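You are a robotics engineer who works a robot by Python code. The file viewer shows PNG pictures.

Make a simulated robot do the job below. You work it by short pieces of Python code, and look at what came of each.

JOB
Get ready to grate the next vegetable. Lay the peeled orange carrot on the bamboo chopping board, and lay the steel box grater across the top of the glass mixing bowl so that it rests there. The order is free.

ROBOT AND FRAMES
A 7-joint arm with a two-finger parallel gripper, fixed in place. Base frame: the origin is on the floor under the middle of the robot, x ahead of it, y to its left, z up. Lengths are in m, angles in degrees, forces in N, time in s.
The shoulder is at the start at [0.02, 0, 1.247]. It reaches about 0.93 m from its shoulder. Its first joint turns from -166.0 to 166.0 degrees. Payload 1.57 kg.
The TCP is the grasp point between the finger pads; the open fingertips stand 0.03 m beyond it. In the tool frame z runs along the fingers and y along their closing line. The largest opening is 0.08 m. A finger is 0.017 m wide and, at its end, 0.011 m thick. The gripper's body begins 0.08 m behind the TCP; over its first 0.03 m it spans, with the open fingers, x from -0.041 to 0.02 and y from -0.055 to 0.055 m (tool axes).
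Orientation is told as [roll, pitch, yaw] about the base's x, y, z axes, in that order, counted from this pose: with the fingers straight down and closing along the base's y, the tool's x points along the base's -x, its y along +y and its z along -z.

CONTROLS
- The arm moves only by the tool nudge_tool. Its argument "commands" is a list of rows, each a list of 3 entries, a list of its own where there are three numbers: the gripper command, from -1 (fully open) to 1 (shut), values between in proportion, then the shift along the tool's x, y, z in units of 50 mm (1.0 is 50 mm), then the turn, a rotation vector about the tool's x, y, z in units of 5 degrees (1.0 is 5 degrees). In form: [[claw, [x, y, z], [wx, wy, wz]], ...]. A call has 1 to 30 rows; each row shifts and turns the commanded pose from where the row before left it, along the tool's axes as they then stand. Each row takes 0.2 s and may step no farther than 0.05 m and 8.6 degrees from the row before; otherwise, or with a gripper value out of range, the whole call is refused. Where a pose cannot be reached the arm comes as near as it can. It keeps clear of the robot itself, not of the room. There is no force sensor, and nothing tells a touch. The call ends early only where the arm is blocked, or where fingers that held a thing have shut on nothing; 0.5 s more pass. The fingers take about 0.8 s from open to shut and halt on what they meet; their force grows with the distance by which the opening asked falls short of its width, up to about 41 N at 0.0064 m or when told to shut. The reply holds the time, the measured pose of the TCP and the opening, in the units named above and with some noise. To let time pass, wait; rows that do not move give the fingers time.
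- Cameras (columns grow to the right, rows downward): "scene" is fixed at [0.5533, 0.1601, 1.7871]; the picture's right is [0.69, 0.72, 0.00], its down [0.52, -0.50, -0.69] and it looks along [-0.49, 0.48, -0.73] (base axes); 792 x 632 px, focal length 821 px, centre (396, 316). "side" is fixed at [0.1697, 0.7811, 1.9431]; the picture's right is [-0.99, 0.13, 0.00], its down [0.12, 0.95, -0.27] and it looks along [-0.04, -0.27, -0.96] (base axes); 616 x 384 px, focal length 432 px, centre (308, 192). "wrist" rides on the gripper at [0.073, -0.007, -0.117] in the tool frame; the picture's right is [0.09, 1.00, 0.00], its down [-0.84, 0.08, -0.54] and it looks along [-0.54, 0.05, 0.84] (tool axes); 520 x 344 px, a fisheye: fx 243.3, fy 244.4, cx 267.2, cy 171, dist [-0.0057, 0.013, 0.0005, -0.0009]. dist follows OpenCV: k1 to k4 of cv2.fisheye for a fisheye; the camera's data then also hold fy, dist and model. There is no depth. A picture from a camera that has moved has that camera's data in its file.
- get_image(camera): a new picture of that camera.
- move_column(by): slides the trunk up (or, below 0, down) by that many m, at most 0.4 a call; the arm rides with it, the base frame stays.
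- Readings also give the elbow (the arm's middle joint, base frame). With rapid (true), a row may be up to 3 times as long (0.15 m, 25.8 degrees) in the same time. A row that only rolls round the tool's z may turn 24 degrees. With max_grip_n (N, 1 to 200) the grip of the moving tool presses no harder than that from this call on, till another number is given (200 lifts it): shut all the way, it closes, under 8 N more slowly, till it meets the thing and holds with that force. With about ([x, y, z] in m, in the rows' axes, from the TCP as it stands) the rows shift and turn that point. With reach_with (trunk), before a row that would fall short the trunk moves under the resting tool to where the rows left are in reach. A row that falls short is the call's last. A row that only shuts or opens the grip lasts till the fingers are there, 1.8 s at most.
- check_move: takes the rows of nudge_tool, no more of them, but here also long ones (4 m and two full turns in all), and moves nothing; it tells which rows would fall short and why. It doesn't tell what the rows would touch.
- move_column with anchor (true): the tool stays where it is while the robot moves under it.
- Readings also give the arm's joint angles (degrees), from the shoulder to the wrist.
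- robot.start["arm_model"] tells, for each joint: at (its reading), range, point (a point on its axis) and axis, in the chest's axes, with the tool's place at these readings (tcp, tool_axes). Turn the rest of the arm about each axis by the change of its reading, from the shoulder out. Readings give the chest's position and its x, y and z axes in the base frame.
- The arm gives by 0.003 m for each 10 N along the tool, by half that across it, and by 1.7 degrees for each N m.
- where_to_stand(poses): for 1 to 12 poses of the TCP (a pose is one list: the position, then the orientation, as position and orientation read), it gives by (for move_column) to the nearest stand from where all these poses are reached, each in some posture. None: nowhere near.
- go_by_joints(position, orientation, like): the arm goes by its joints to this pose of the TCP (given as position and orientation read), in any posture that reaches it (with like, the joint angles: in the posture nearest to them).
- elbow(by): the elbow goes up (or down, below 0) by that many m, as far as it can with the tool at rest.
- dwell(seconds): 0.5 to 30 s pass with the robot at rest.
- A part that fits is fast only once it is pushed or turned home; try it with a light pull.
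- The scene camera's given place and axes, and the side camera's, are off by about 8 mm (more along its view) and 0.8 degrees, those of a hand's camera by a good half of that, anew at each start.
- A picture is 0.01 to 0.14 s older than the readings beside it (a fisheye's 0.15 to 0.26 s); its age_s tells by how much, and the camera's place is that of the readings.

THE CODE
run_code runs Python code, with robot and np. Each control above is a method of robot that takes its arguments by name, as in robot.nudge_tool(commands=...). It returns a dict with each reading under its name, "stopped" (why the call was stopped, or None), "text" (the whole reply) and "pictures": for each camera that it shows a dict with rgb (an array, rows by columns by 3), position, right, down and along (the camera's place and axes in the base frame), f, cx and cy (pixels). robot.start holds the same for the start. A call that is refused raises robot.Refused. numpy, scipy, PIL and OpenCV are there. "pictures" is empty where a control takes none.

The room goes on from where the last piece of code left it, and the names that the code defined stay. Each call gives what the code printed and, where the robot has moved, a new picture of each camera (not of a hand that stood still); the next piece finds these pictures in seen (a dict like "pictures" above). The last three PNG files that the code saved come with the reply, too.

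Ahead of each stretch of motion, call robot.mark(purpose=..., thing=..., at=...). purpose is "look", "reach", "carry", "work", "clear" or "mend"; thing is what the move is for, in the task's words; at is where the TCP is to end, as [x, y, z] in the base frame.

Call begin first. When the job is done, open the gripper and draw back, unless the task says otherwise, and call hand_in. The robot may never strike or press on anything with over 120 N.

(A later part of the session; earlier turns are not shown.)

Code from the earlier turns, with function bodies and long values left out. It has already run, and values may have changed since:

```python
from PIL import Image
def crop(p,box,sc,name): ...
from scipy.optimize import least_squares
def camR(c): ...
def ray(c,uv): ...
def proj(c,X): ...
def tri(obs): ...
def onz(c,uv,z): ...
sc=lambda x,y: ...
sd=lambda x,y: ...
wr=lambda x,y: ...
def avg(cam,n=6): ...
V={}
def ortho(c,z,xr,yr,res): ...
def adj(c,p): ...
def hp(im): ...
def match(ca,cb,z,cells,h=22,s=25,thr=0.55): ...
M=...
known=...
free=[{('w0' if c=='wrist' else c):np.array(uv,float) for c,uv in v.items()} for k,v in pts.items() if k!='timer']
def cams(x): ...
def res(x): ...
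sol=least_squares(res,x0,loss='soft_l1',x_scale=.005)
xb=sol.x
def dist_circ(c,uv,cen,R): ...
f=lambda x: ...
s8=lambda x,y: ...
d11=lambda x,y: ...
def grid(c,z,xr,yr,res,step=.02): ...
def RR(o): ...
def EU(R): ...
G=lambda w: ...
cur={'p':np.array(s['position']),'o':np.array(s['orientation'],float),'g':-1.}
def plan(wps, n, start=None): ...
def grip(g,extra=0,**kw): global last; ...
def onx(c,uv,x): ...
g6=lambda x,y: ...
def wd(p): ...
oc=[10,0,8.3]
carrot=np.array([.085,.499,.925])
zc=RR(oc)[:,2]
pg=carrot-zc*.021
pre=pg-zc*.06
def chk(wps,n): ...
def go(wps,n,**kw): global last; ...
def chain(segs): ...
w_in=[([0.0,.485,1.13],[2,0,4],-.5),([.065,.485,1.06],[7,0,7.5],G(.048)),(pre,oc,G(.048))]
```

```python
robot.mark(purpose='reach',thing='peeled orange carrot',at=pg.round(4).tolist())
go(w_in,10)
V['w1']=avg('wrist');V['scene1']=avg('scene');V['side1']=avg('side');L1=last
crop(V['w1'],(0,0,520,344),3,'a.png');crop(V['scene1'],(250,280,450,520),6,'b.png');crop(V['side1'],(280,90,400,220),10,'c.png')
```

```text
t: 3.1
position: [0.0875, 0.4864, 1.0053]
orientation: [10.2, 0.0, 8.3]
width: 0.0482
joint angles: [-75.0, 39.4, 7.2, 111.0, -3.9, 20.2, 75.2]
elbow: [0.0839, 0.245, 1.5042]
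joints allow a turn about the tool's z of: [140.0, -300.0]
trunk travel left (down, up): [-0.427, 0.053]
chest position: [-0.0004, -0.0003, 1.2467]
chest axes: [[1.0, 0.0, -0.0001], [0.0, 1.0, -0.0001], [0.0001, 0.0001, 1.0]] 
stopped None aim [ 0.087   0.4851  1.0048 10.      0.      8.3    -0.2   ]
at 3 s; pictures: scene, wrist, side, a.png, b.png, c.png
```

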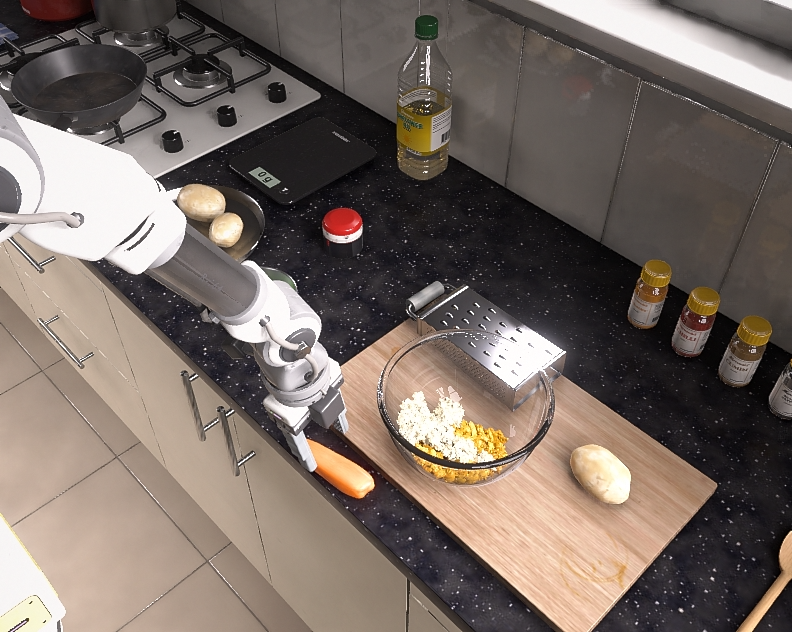

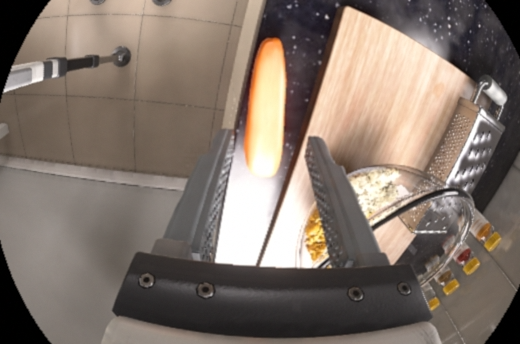

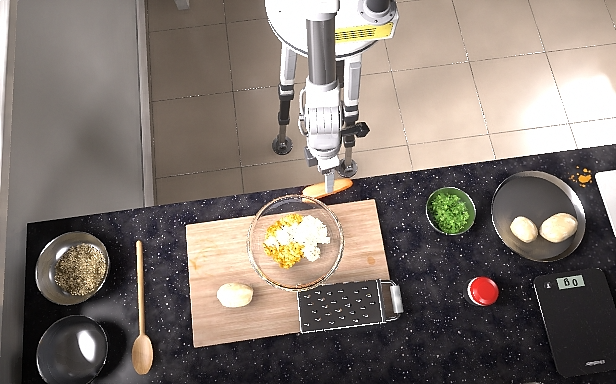

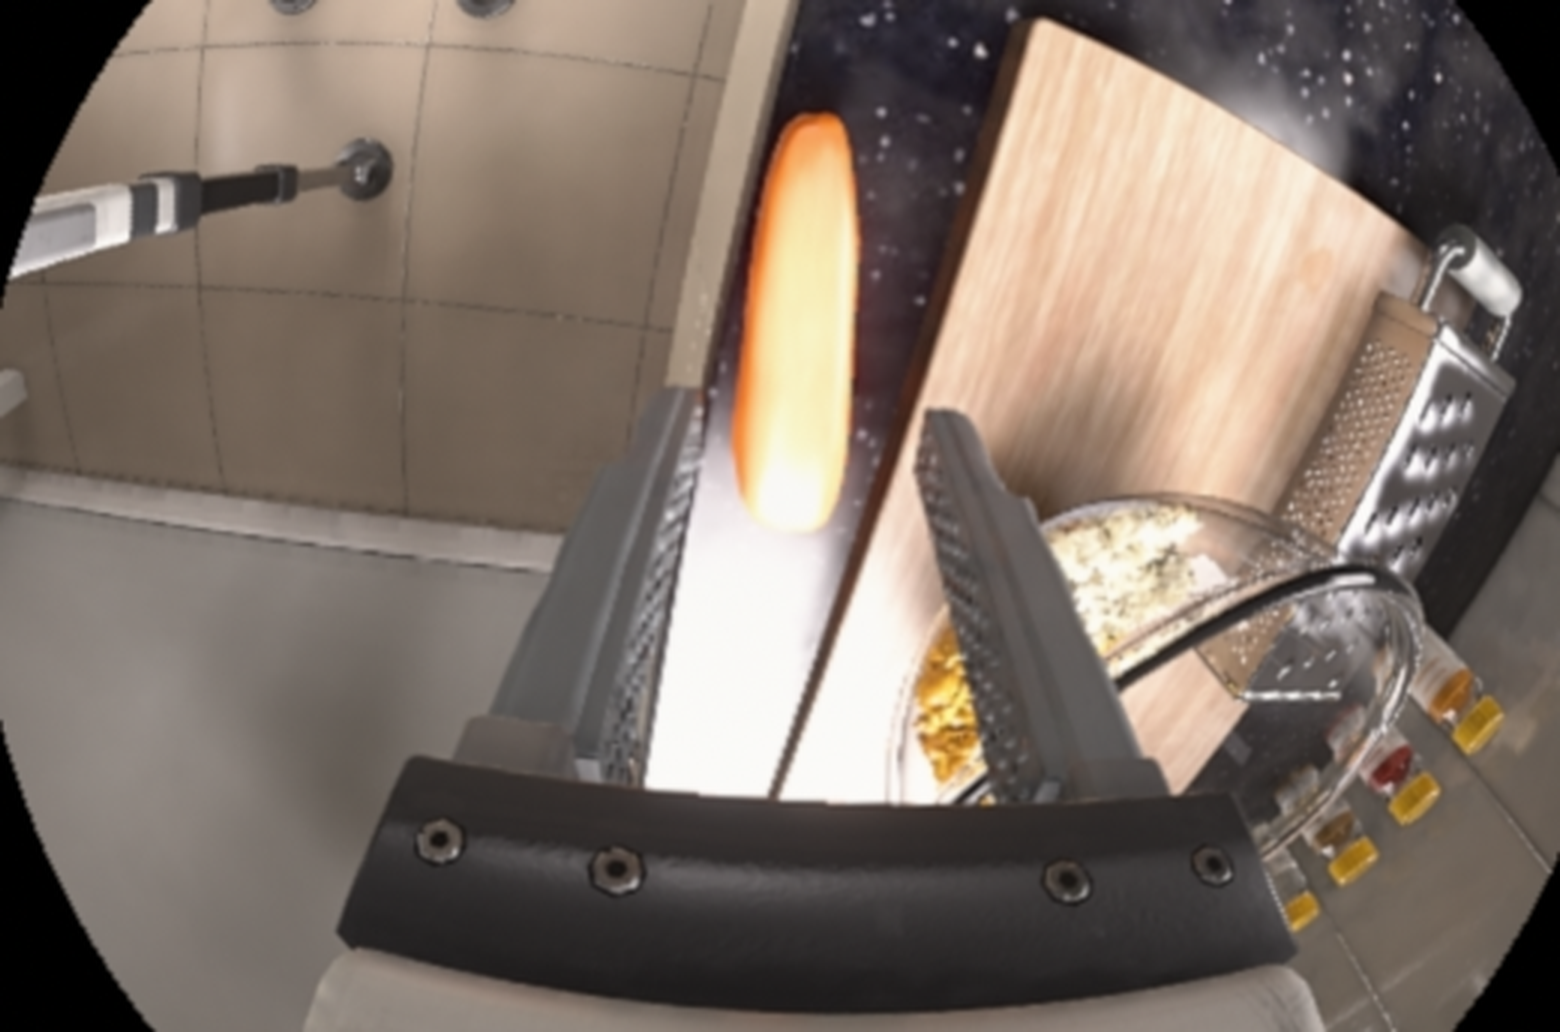

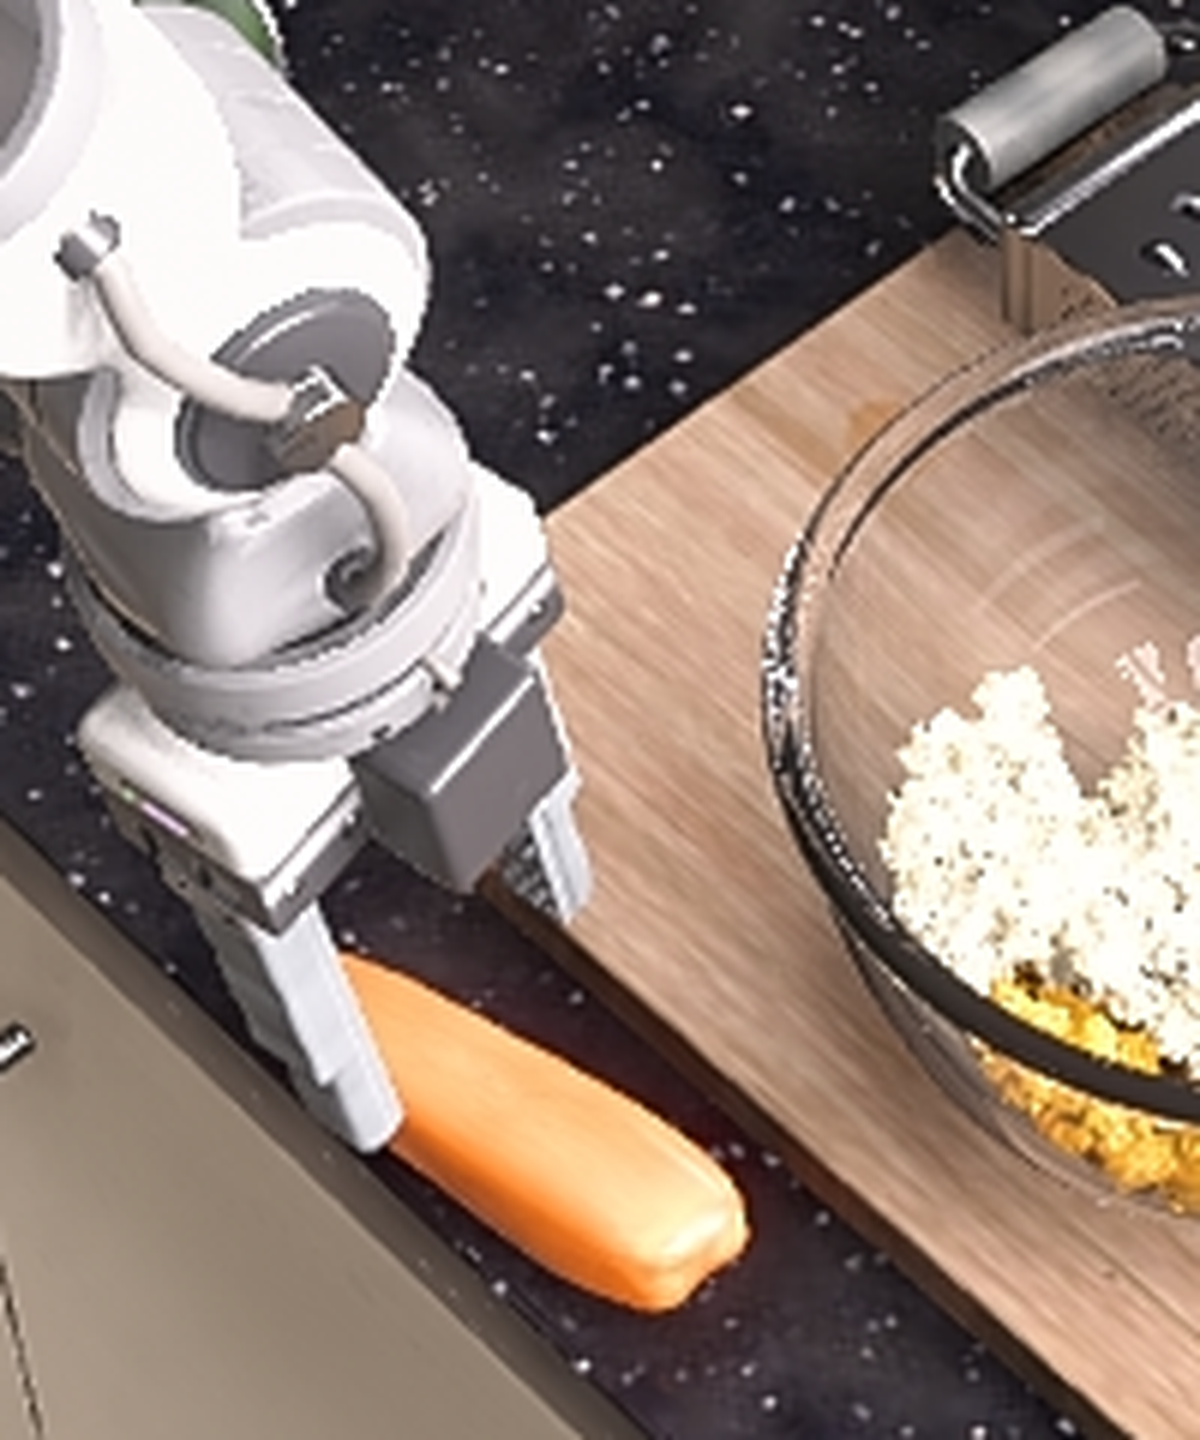

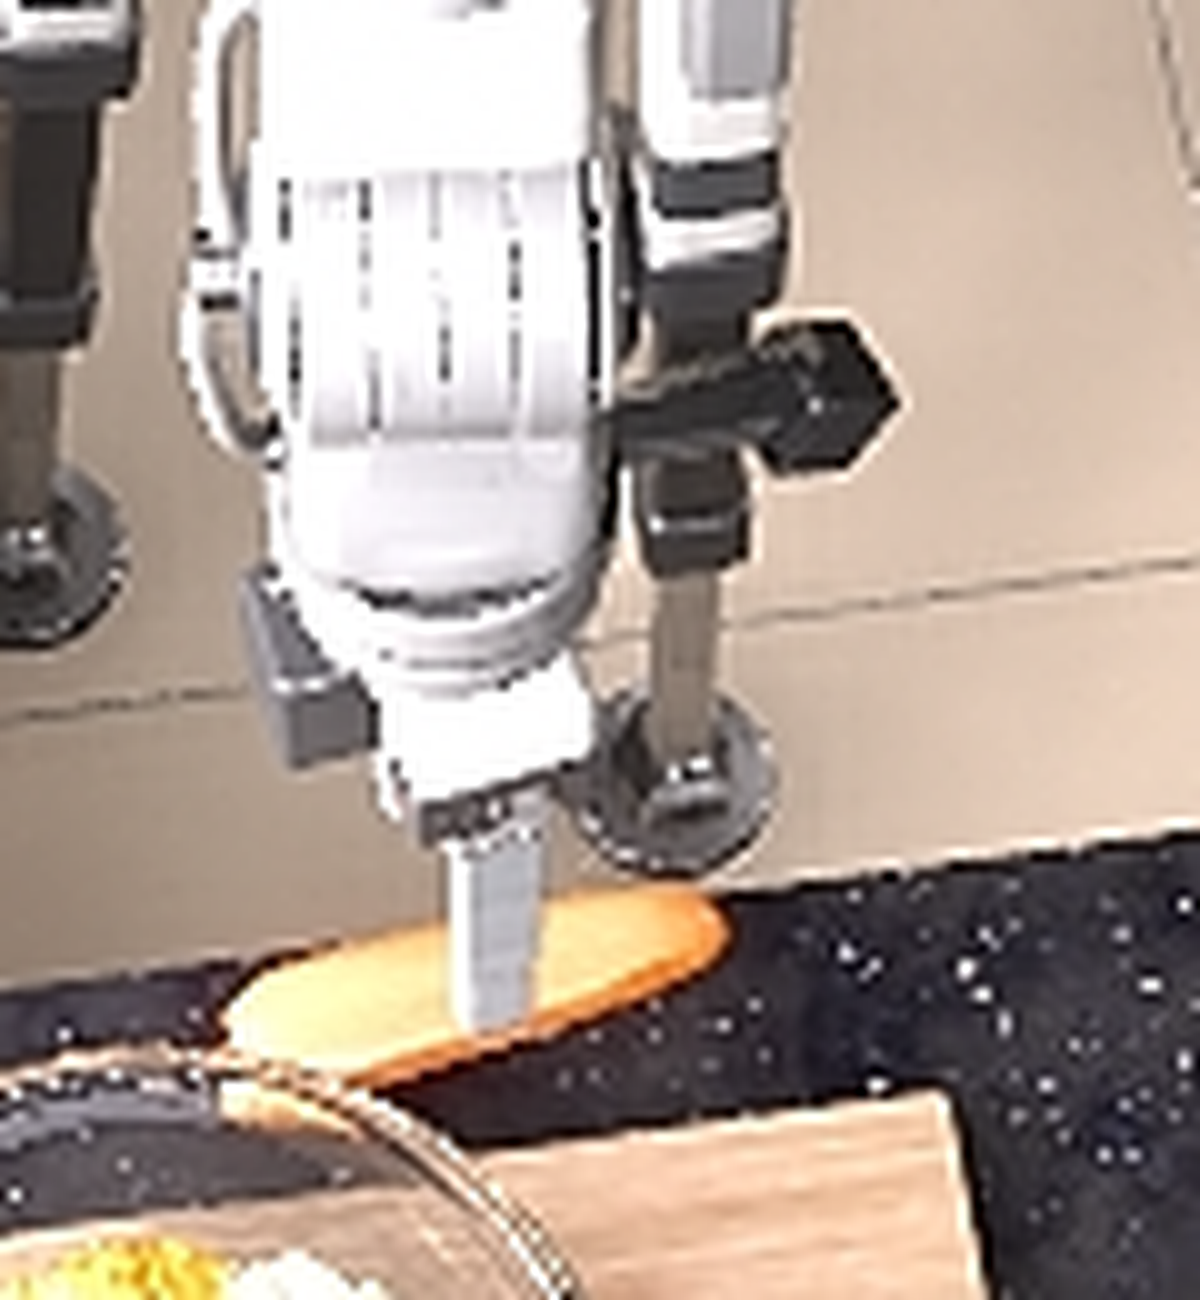

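```python
def TP(L,v): return np.array(L['position'])+RR(L['orientation'])@np.array(v)
C=cams(xb)
known+= [('scene',TP(L1,[-.0085,-.024,.03]),np.array([250,280])+np.array([404,1124])/6,1.5),('scene',TP(L1,[-.0085,.024,.03]),np.array([250,280])+np.array([560,925])/6,1.5),('side',TP(L1,[0,.035,.03]),np.array([280,90])+np.array([497,1027])/10,1.),
('w1',TP(L1,[.0085,-.024,.03]),np.array([700,388])/3,2),('w1',TP(L1,[.0085,.024,.03]),np.array([923,408])/3,2)]
for k,X,uv,s_ in known: print(k,(proj(C[k],X)[0]-uv).round(1))
free[0]['w1']=np.array([1036,14])/3;free[6]['w1']=np.array([1316,264])/3
del free[4]
cells1=[(u,v) for u in (450,480,510,540) for v in range(300,630,30)]+[(580,610),(640,598)]
M+=[('scene','w1',match(C['scene'],C['w1'],.908,cells1,h=16,s=10)),('w0','w1',match(C['w0'],C['w1'],.908,cells1,h=16,s=10))]
print([len(m[2]) for m in M])
def wk(): return [k for k in V if k[0]=='w']
def cams(x):
    o={}
    for k in V:
        if k[0]=='w':
            i=19+6*wk().index(k); o[k]=adj(V[k],x[12:18]+(x[i:i+6] if len(x)>i else 0))
        else: o[k]=adj(V[k],x[0:6] if k.startswith('scene') else x[6:12])
    return o
def BA():
    global xb,C,sol
    x0=np.zeros(19+6*len(wk()));x0[:len(xb)]=xb
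    f=lambda x:np.r_[res(x),x[19:]/np.tile([.0006]*3+[.002]*3,len(wk()))]
    sol=least_squares(f,x0,loss='soft_l1',x_scale=.003,max_nfev=15);xb=sol.x;C=cams(xb)
    np.set_printoptions(suppress=True,linewidth=160)
    print(xb.round(4),'z sd',np.sqrt(np.diag(np.linalg.inv(sol.jac.T@sol.jac)))[18].round(4),np.median(abs(sol.fun)))
    for k,X,uv,s_ in known: print(k,(proj(C[k],X)[0]-uv).round(1),end='; ')
    for f in free: X,r=tri([(C[k],uv) for k,uv in f.items()]);print(X.round(4),[a.tolist() for a in r])
BA()
Image.fromarray(np.vstack([grid(C[k],.924,(-.02,.22),(.45,.57),.0003) for k in ('scene','side','w1')])).save('a.png')
```

```text
scene [ 0.3 -0.8]
scene [0.2 0.9]
side [ 0.6 -1.6]
w0 [1.3 0.4]
w0 [-1.3  0.1]
scene [ 1.3 -2.7]
scene [1.1 0.1]
side [0.5 0.5]
w1 [ 4.4 -1.5]
w1 [ 2.5 -1.6]
[92, 72, 46, 14, 13]
[-0.0017 -0.0019 -0.0024  0.0074  0.0015 -0.0007 -0.0018  0.0047 -0.0034  0.0013  0.0039  0.0088 -0.0017  0.0011  0.0002  0.0065  0.0011 -0.0006  0.9065
 -0.001   0.0002  0.0003 -0.0003 -0.0008  0.0013  0.0007 -0.0002 -0.0003  0.0012  0.001  -0.0015] z sd 0.0015 0.23257317251015763
scene [ 0.1 -0.6]; scene [-0.4  1.2]; side [ 0.4 -2.1]; w0 [0.5 1. ]; w0 [-2.8  0.3]; scene [ 0.6 -3.5]; scene [ 0.3 -0.7]; side [0.8 0. ]; w1 [0.8 0.1]; w1 [-1.8 -0.1]; [-0.0285  0.5413  0.9223] [[-1.2, 0.7], [-0.1, -0.0], [0.5, -0.1], [1.2, 0.8]]
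[0.4323 0.8222 0.922 ] [[0.5, 0.1], [0.2, -0.2]]
[0.0018 0.7345 0.9552] [[0.2, -0.4], [-0.1, -0.0], [-0.2, -0.2]]
[0.0057 0.829  0.956 ] [[-0.6, -0.2], [0.9, 0.8], [-1.0, 0.8]]
[0.1896 0.8235 0.9662] [[-0.3, 0.3], [0.2, 0.2], [-0.0, 0.2]]
[0.0054 0.6871 0.9228] [[-0.4, 0.9], [0.5, 0.1], [-0.0, 0.0], [0.5, 0.9]]
[-0.1067  0.154   0.0094] [[0.1, 0.1], [-0.1, 0.0]]
[ 0.1829 -0.0051  0.0044] [[0.0, 0.1], [-0.1, 0.0]]
[-0.1076 -0.1847 -0.0435] [[-0.0, -0.1], [0.1, -0.0]]
at 3 s; pictures: a.png
```

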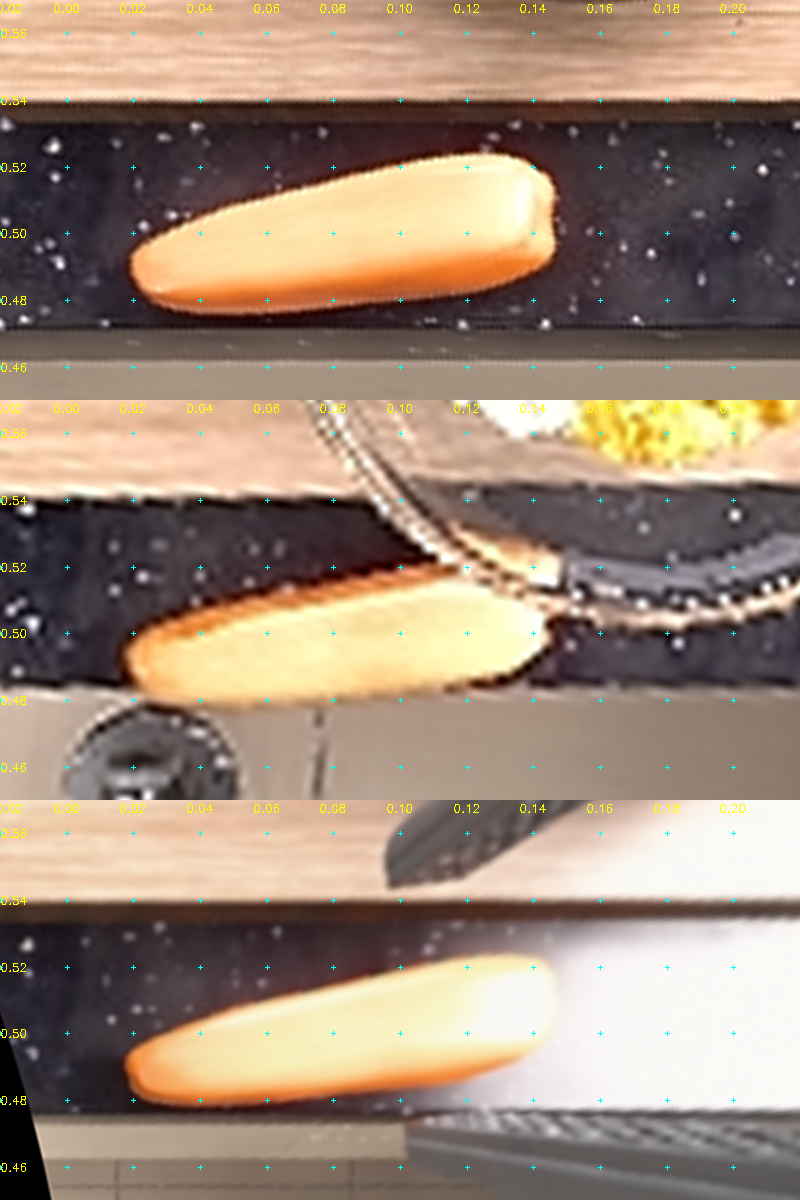

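```python
def sync(a=.6):
    cur['p']=cur['p']+a*(np.array(last['position'])-cur['p']);cur['o']=cur['o']+a*(np.array(last['orientation'])-cur['o'])
sync()
carrot=np.array([.087,.4995,.9232]);pg=carrot-zc*.021
robot.mark(purpose='reach',thing='peeled orange carrot',at=pg.round(4).tolist())
go([(pg,oc,G(.048))],5)
grip(1.,max_grip_n=20);L2=last
V['w2']=avg('wrist');crop(V['w2'],(0,0,520,344),3,'a.png');crop(avg('scene'),(250,320,450,520),6,'b.png')
```

```text
t: 4.4
position: [0.0867, 0.4974, 0.9444]
orientation: [10.2, -0.1, 8.3]
width: 0.0482
joint angles: [-76.4, 48.6, 5.7, 107.2, -4.1, 14.8, 75.3]
elbow: [0.0854, 0.2844, 1.4603]
joints allow a turn about the tool's z of: [150.0, -300.0]
trunk travel left (down, up): [-0.427, 0.053]
chest position: [-0.0005, -0.0006, 1.2467]
chest axes: [[1.0, 0.0, 0.0], [0.0, 1.0, 0.0003], [0.0, -0.0003, 1.0]] 
stopped None aim [ 0.0875  0.4959  0.9439 10.      0.      8.3    -0.2   ]
t: 5.8
position: [0.0868, 0.4979, 0.9443]
orientation: [9.9, -0.2, 8.3]
width: 0.0301
joint angles: [-76.7, 48.6, 5.4, 106.9, -4.1, 15.2, 75.5]
elbow: [0.0855, 0.2835, 1.4618]
joints allow a turn about the tool's z of: [150.0, -300.0]
trunk travel left (down, up): [-0.427, 0.053]
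chest position: [-0.0005, -0.0004, 1.2466]
chest axes: [[1.0, 0.0, 0.0], [0.0, 1.0, 0.0], [0.0, 0.0, 1.0]]
at 6 s; pictures: scene, wrist, side, a.png, b.png
```

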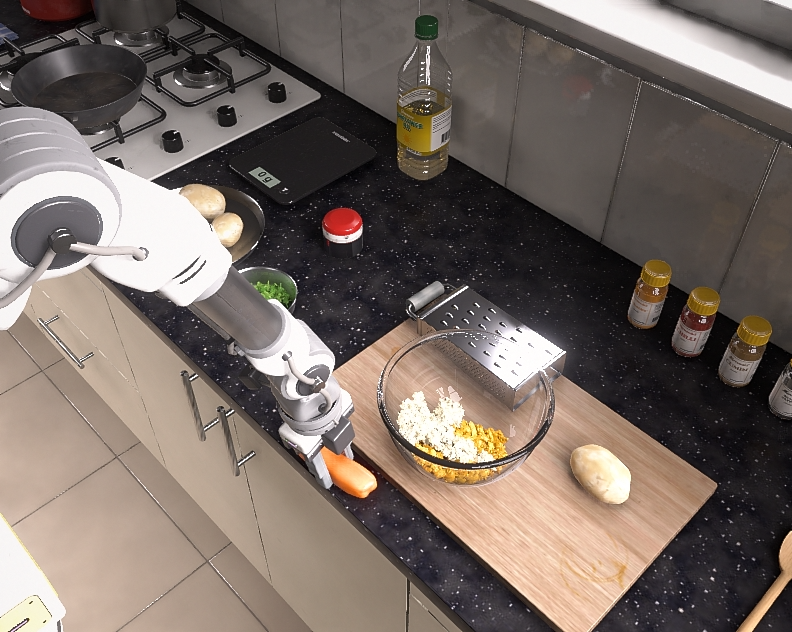

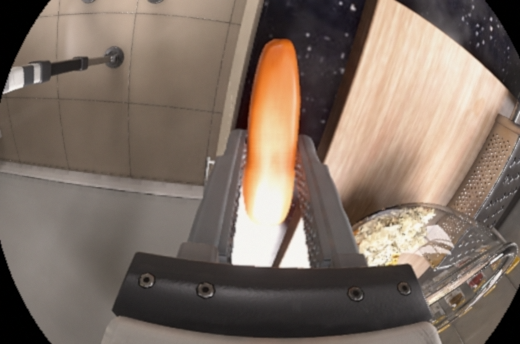

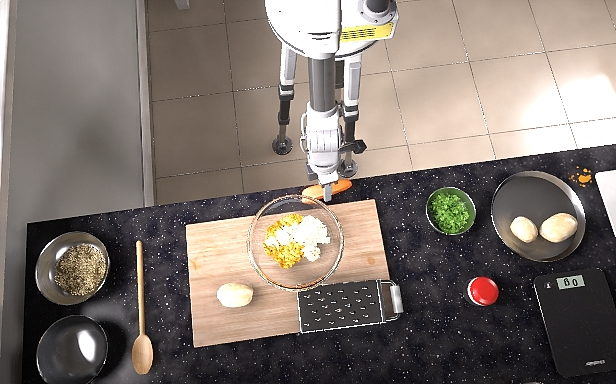

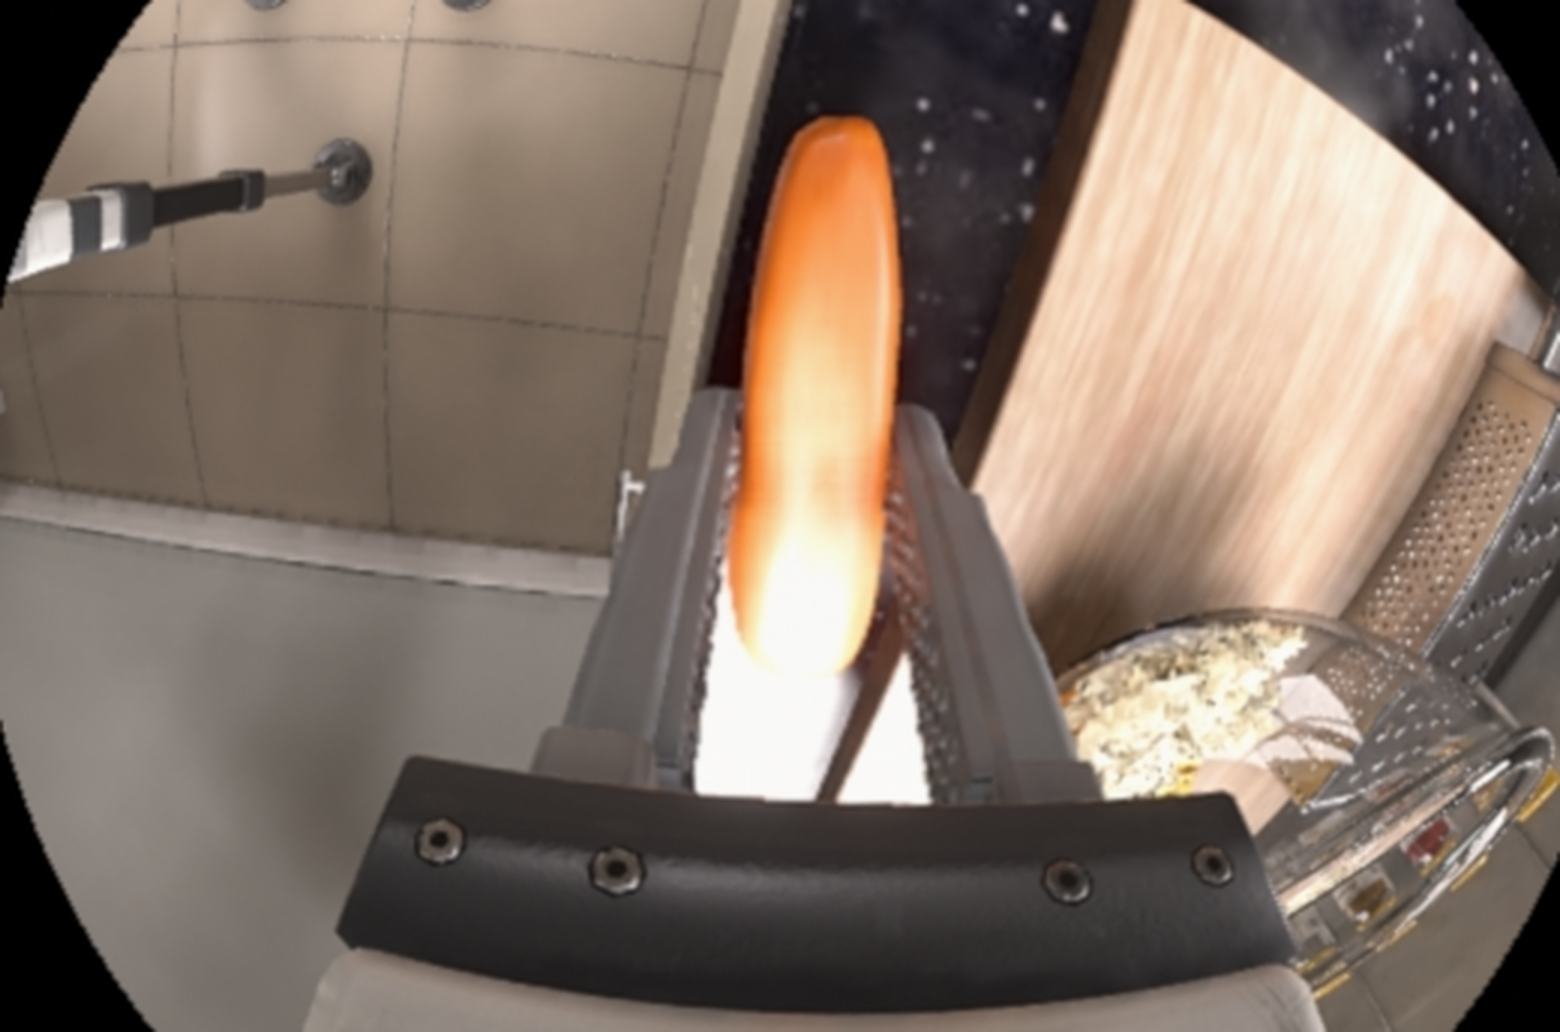

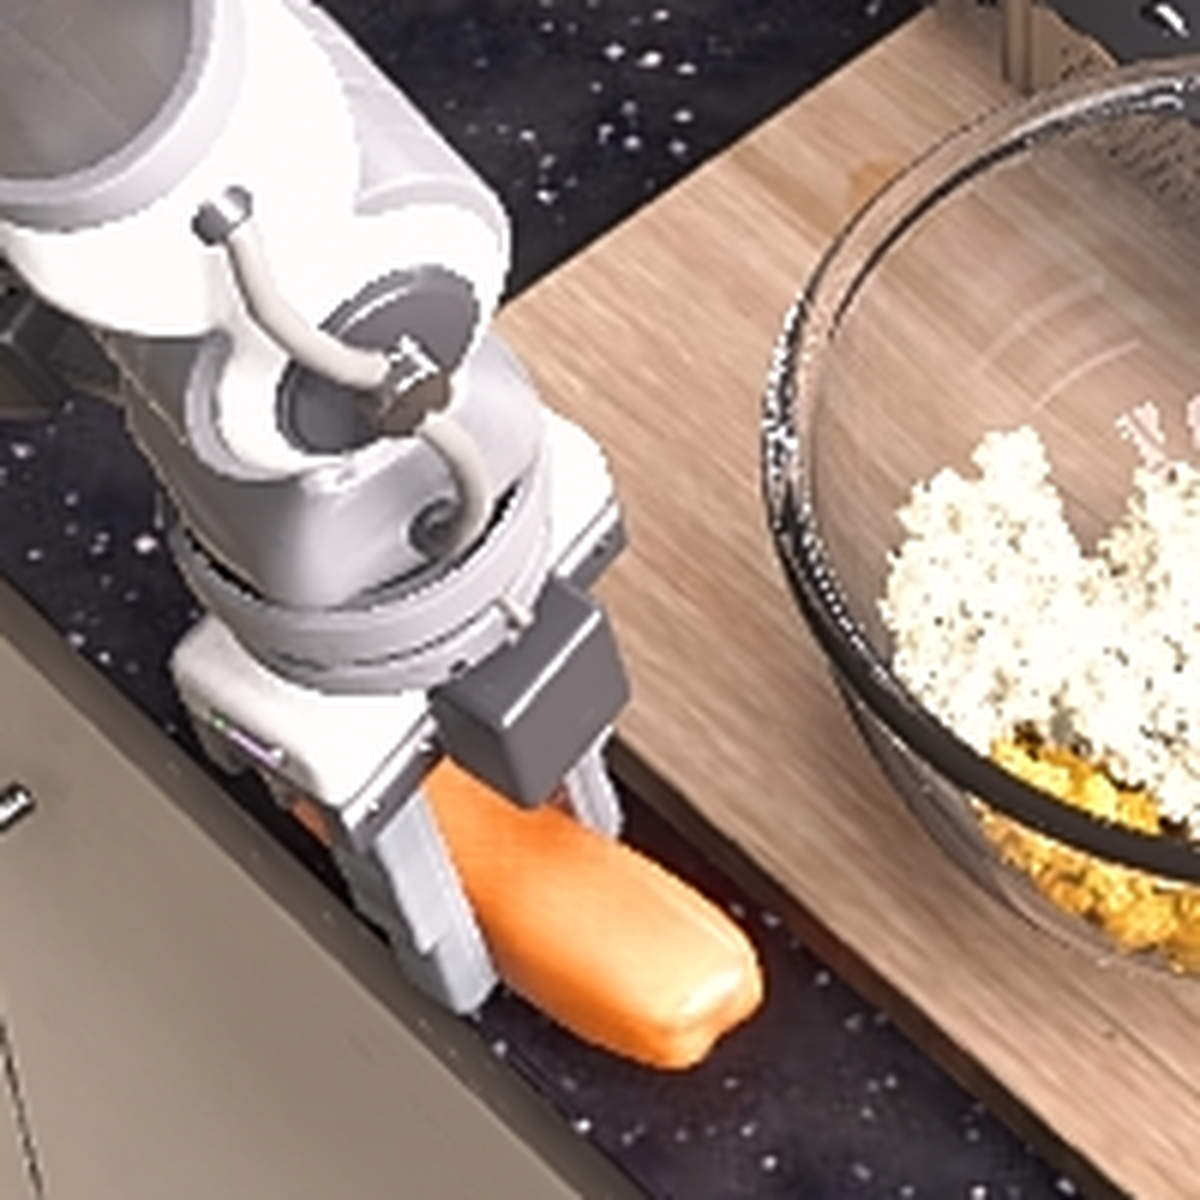

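```python
sync()
pl=np.array([.352,.603,.9605]);ol=[10,0,0]
robot.mark(purpose='carry',thing='peeled orange carrot',at=pl.tolist())
go([([.09,.482,1.02],oc,1),([.112,.485,1.075],[10,0,7.5],1),([.17,.505,1.10],[10,0,5.5],1)],9);L3=last
V['w3']=avg('wrist');crop(V['w3'],(0,0,520,344),3,'a.png');V['scene3']=avg('scene');crop(V['scene3'],(280,320,480,520),6,'b.png')
```

```text
t: 8.0
position: [0.1713, 0.5055, 1.1018]
orientation: [10.2, 0.3, 5.6]
width: 0.0301
joint angles: [-64.9, 32.7, 8.6, 101.4, -0.4, 37.0, 66.4]
elbow: [0.1097, 0.2035, 1.5334]
joints allow a turn about the tool's z of: [140.0, -290.0]
trunk travel left (down, up): [-0.427, 0.053]
chest position: [-0.0004, -0.0004, 1.2467]
chest axes: [[1.0, 0.0, -0.0001], [0.0, 1.0, 0.0], [0.0001, 0.0, 1.0]] 
stopped None aim [ 0.17   0.505  1.1   10.     0.     5.5    1.   ]
at 8 s; pictures: scene, wrist, side, a.png, b.png
```

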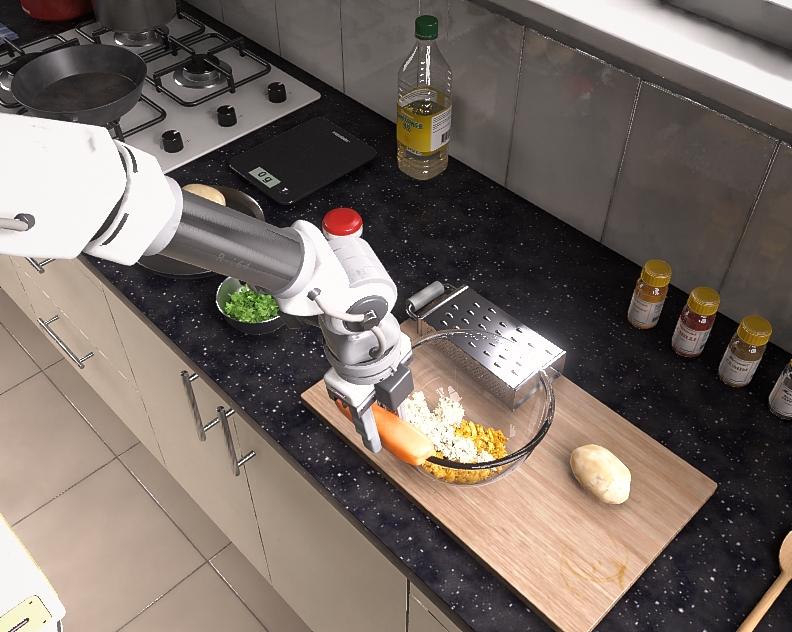

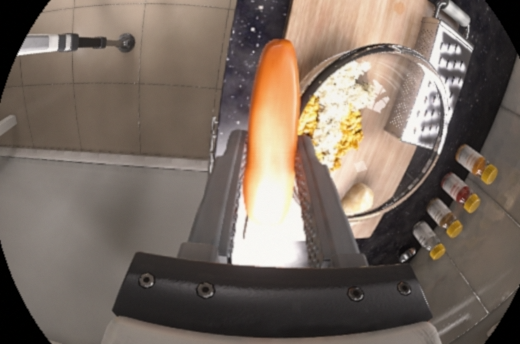

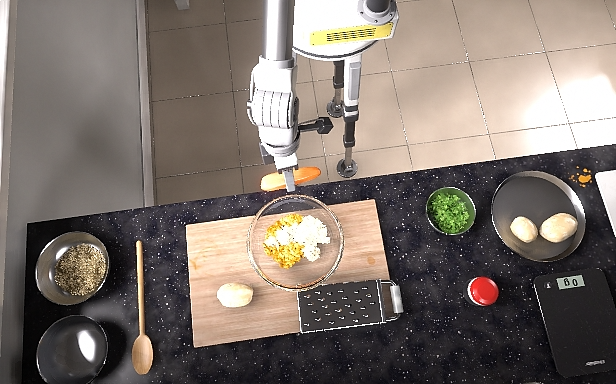

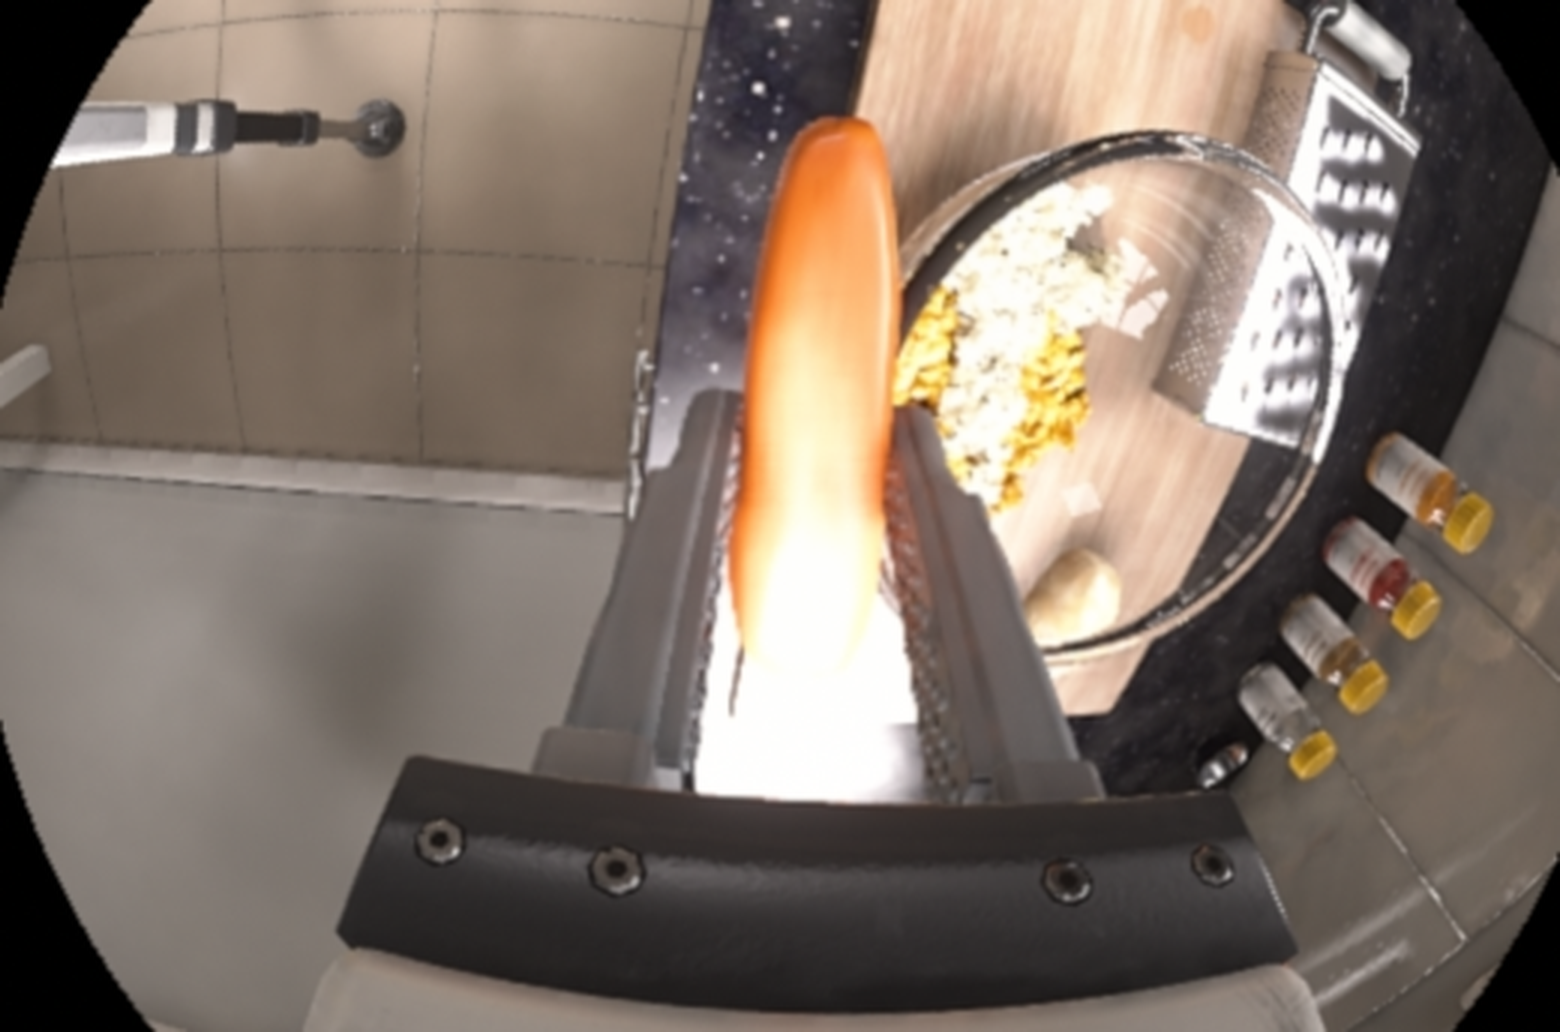

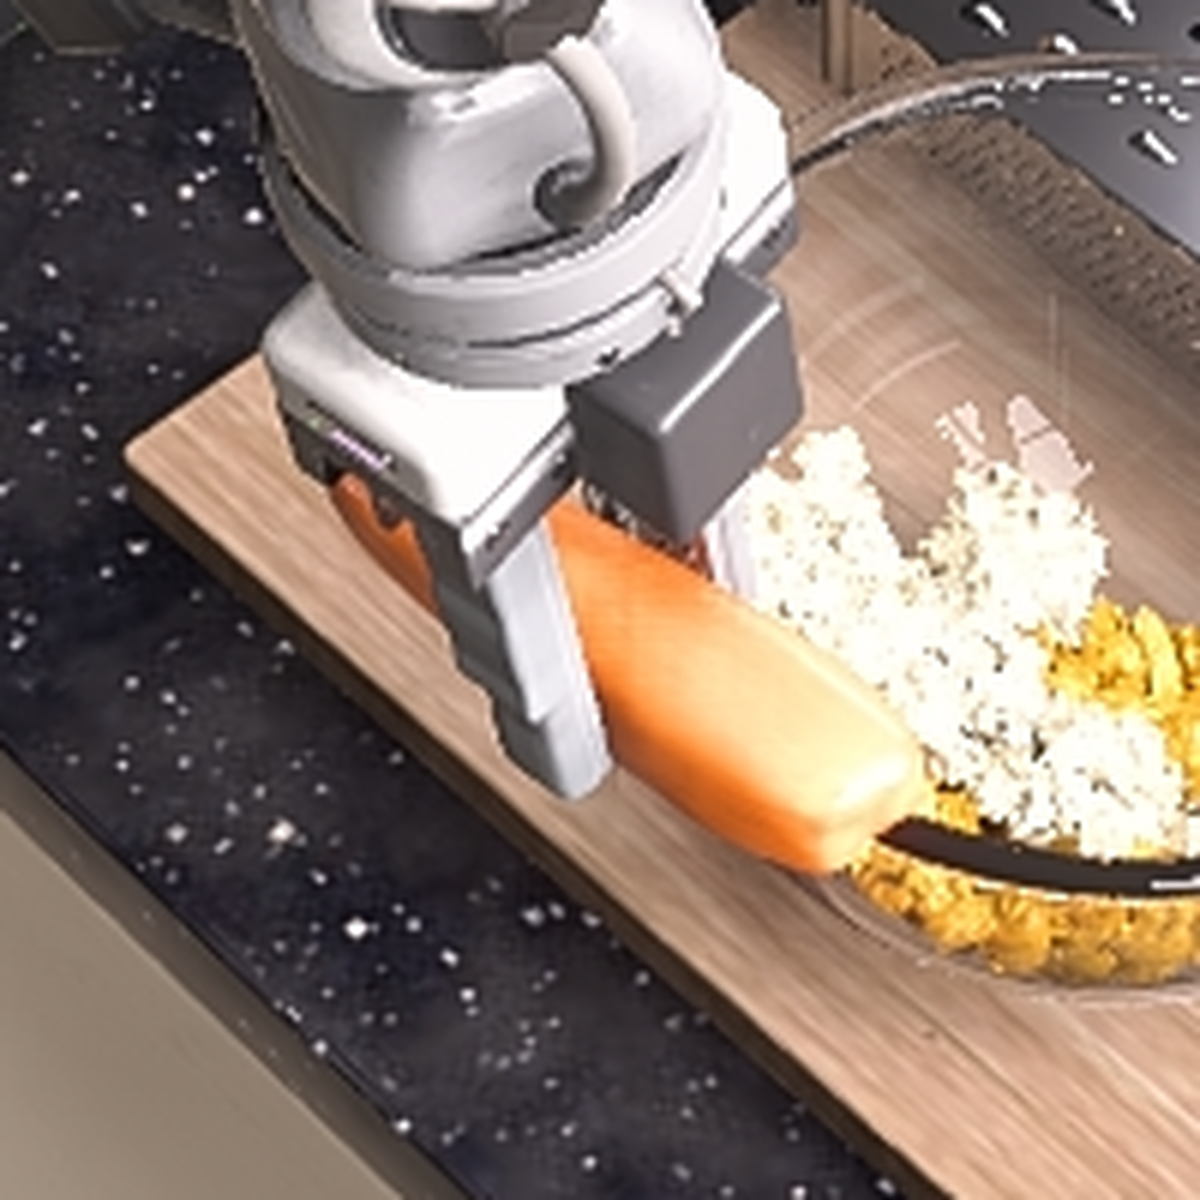

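```python
sync()
pl=np.array([.352,.603,.9598])
robot.mark(purpose='carry',thing='peeled orange carrot',at=pl.tolist())
go([([.29,.54,1.095],[10,0,3],1),([.358,.578,1.05],[10,0,1],1),([.355,.599,.99],ol,1),(pl,ol,1)],13);L4=last
V['w4']=avg('wrist');crop(V['w4'],(0,0,520,344),3,'a.png');V['scene4']=avg('scene');crop(V['scene4'],(450,420,650,620),6,'b.png');V['side4']=avg('side');crop(V['side4'],(165,170,285,290),10,'c.png')
```

```text
t: 10.9
position: [0.3505, 0.6024, 0.9599]
orientation: [10.0, -0.4, 0.0]
width: 0.0301
joint angles: [-57.3, 70.1, 5.3, 53.1, -0.3, 48.1, 58.8]
elbow: [0.2055, 0.2976, 1.3405]
joints allow a turn about the tool's z of: [130.0, -250.0]
trunk travel left (down, up): [-0.427, 0.053]
chest position: [-0.0007, -0.0004, 1.2479]
chest axes: [[1.0, 0.0, 0.0004], [0.0, 1.0, 0.0007], [-0.0004, -0.0007, 1.0]] 
stopped None aim [ 0.352   0.603   0.9598 10.      0.      0.      1.    ]
at 11 s; pictures: scene, wrist, side, a.png, b.png, c.png
```

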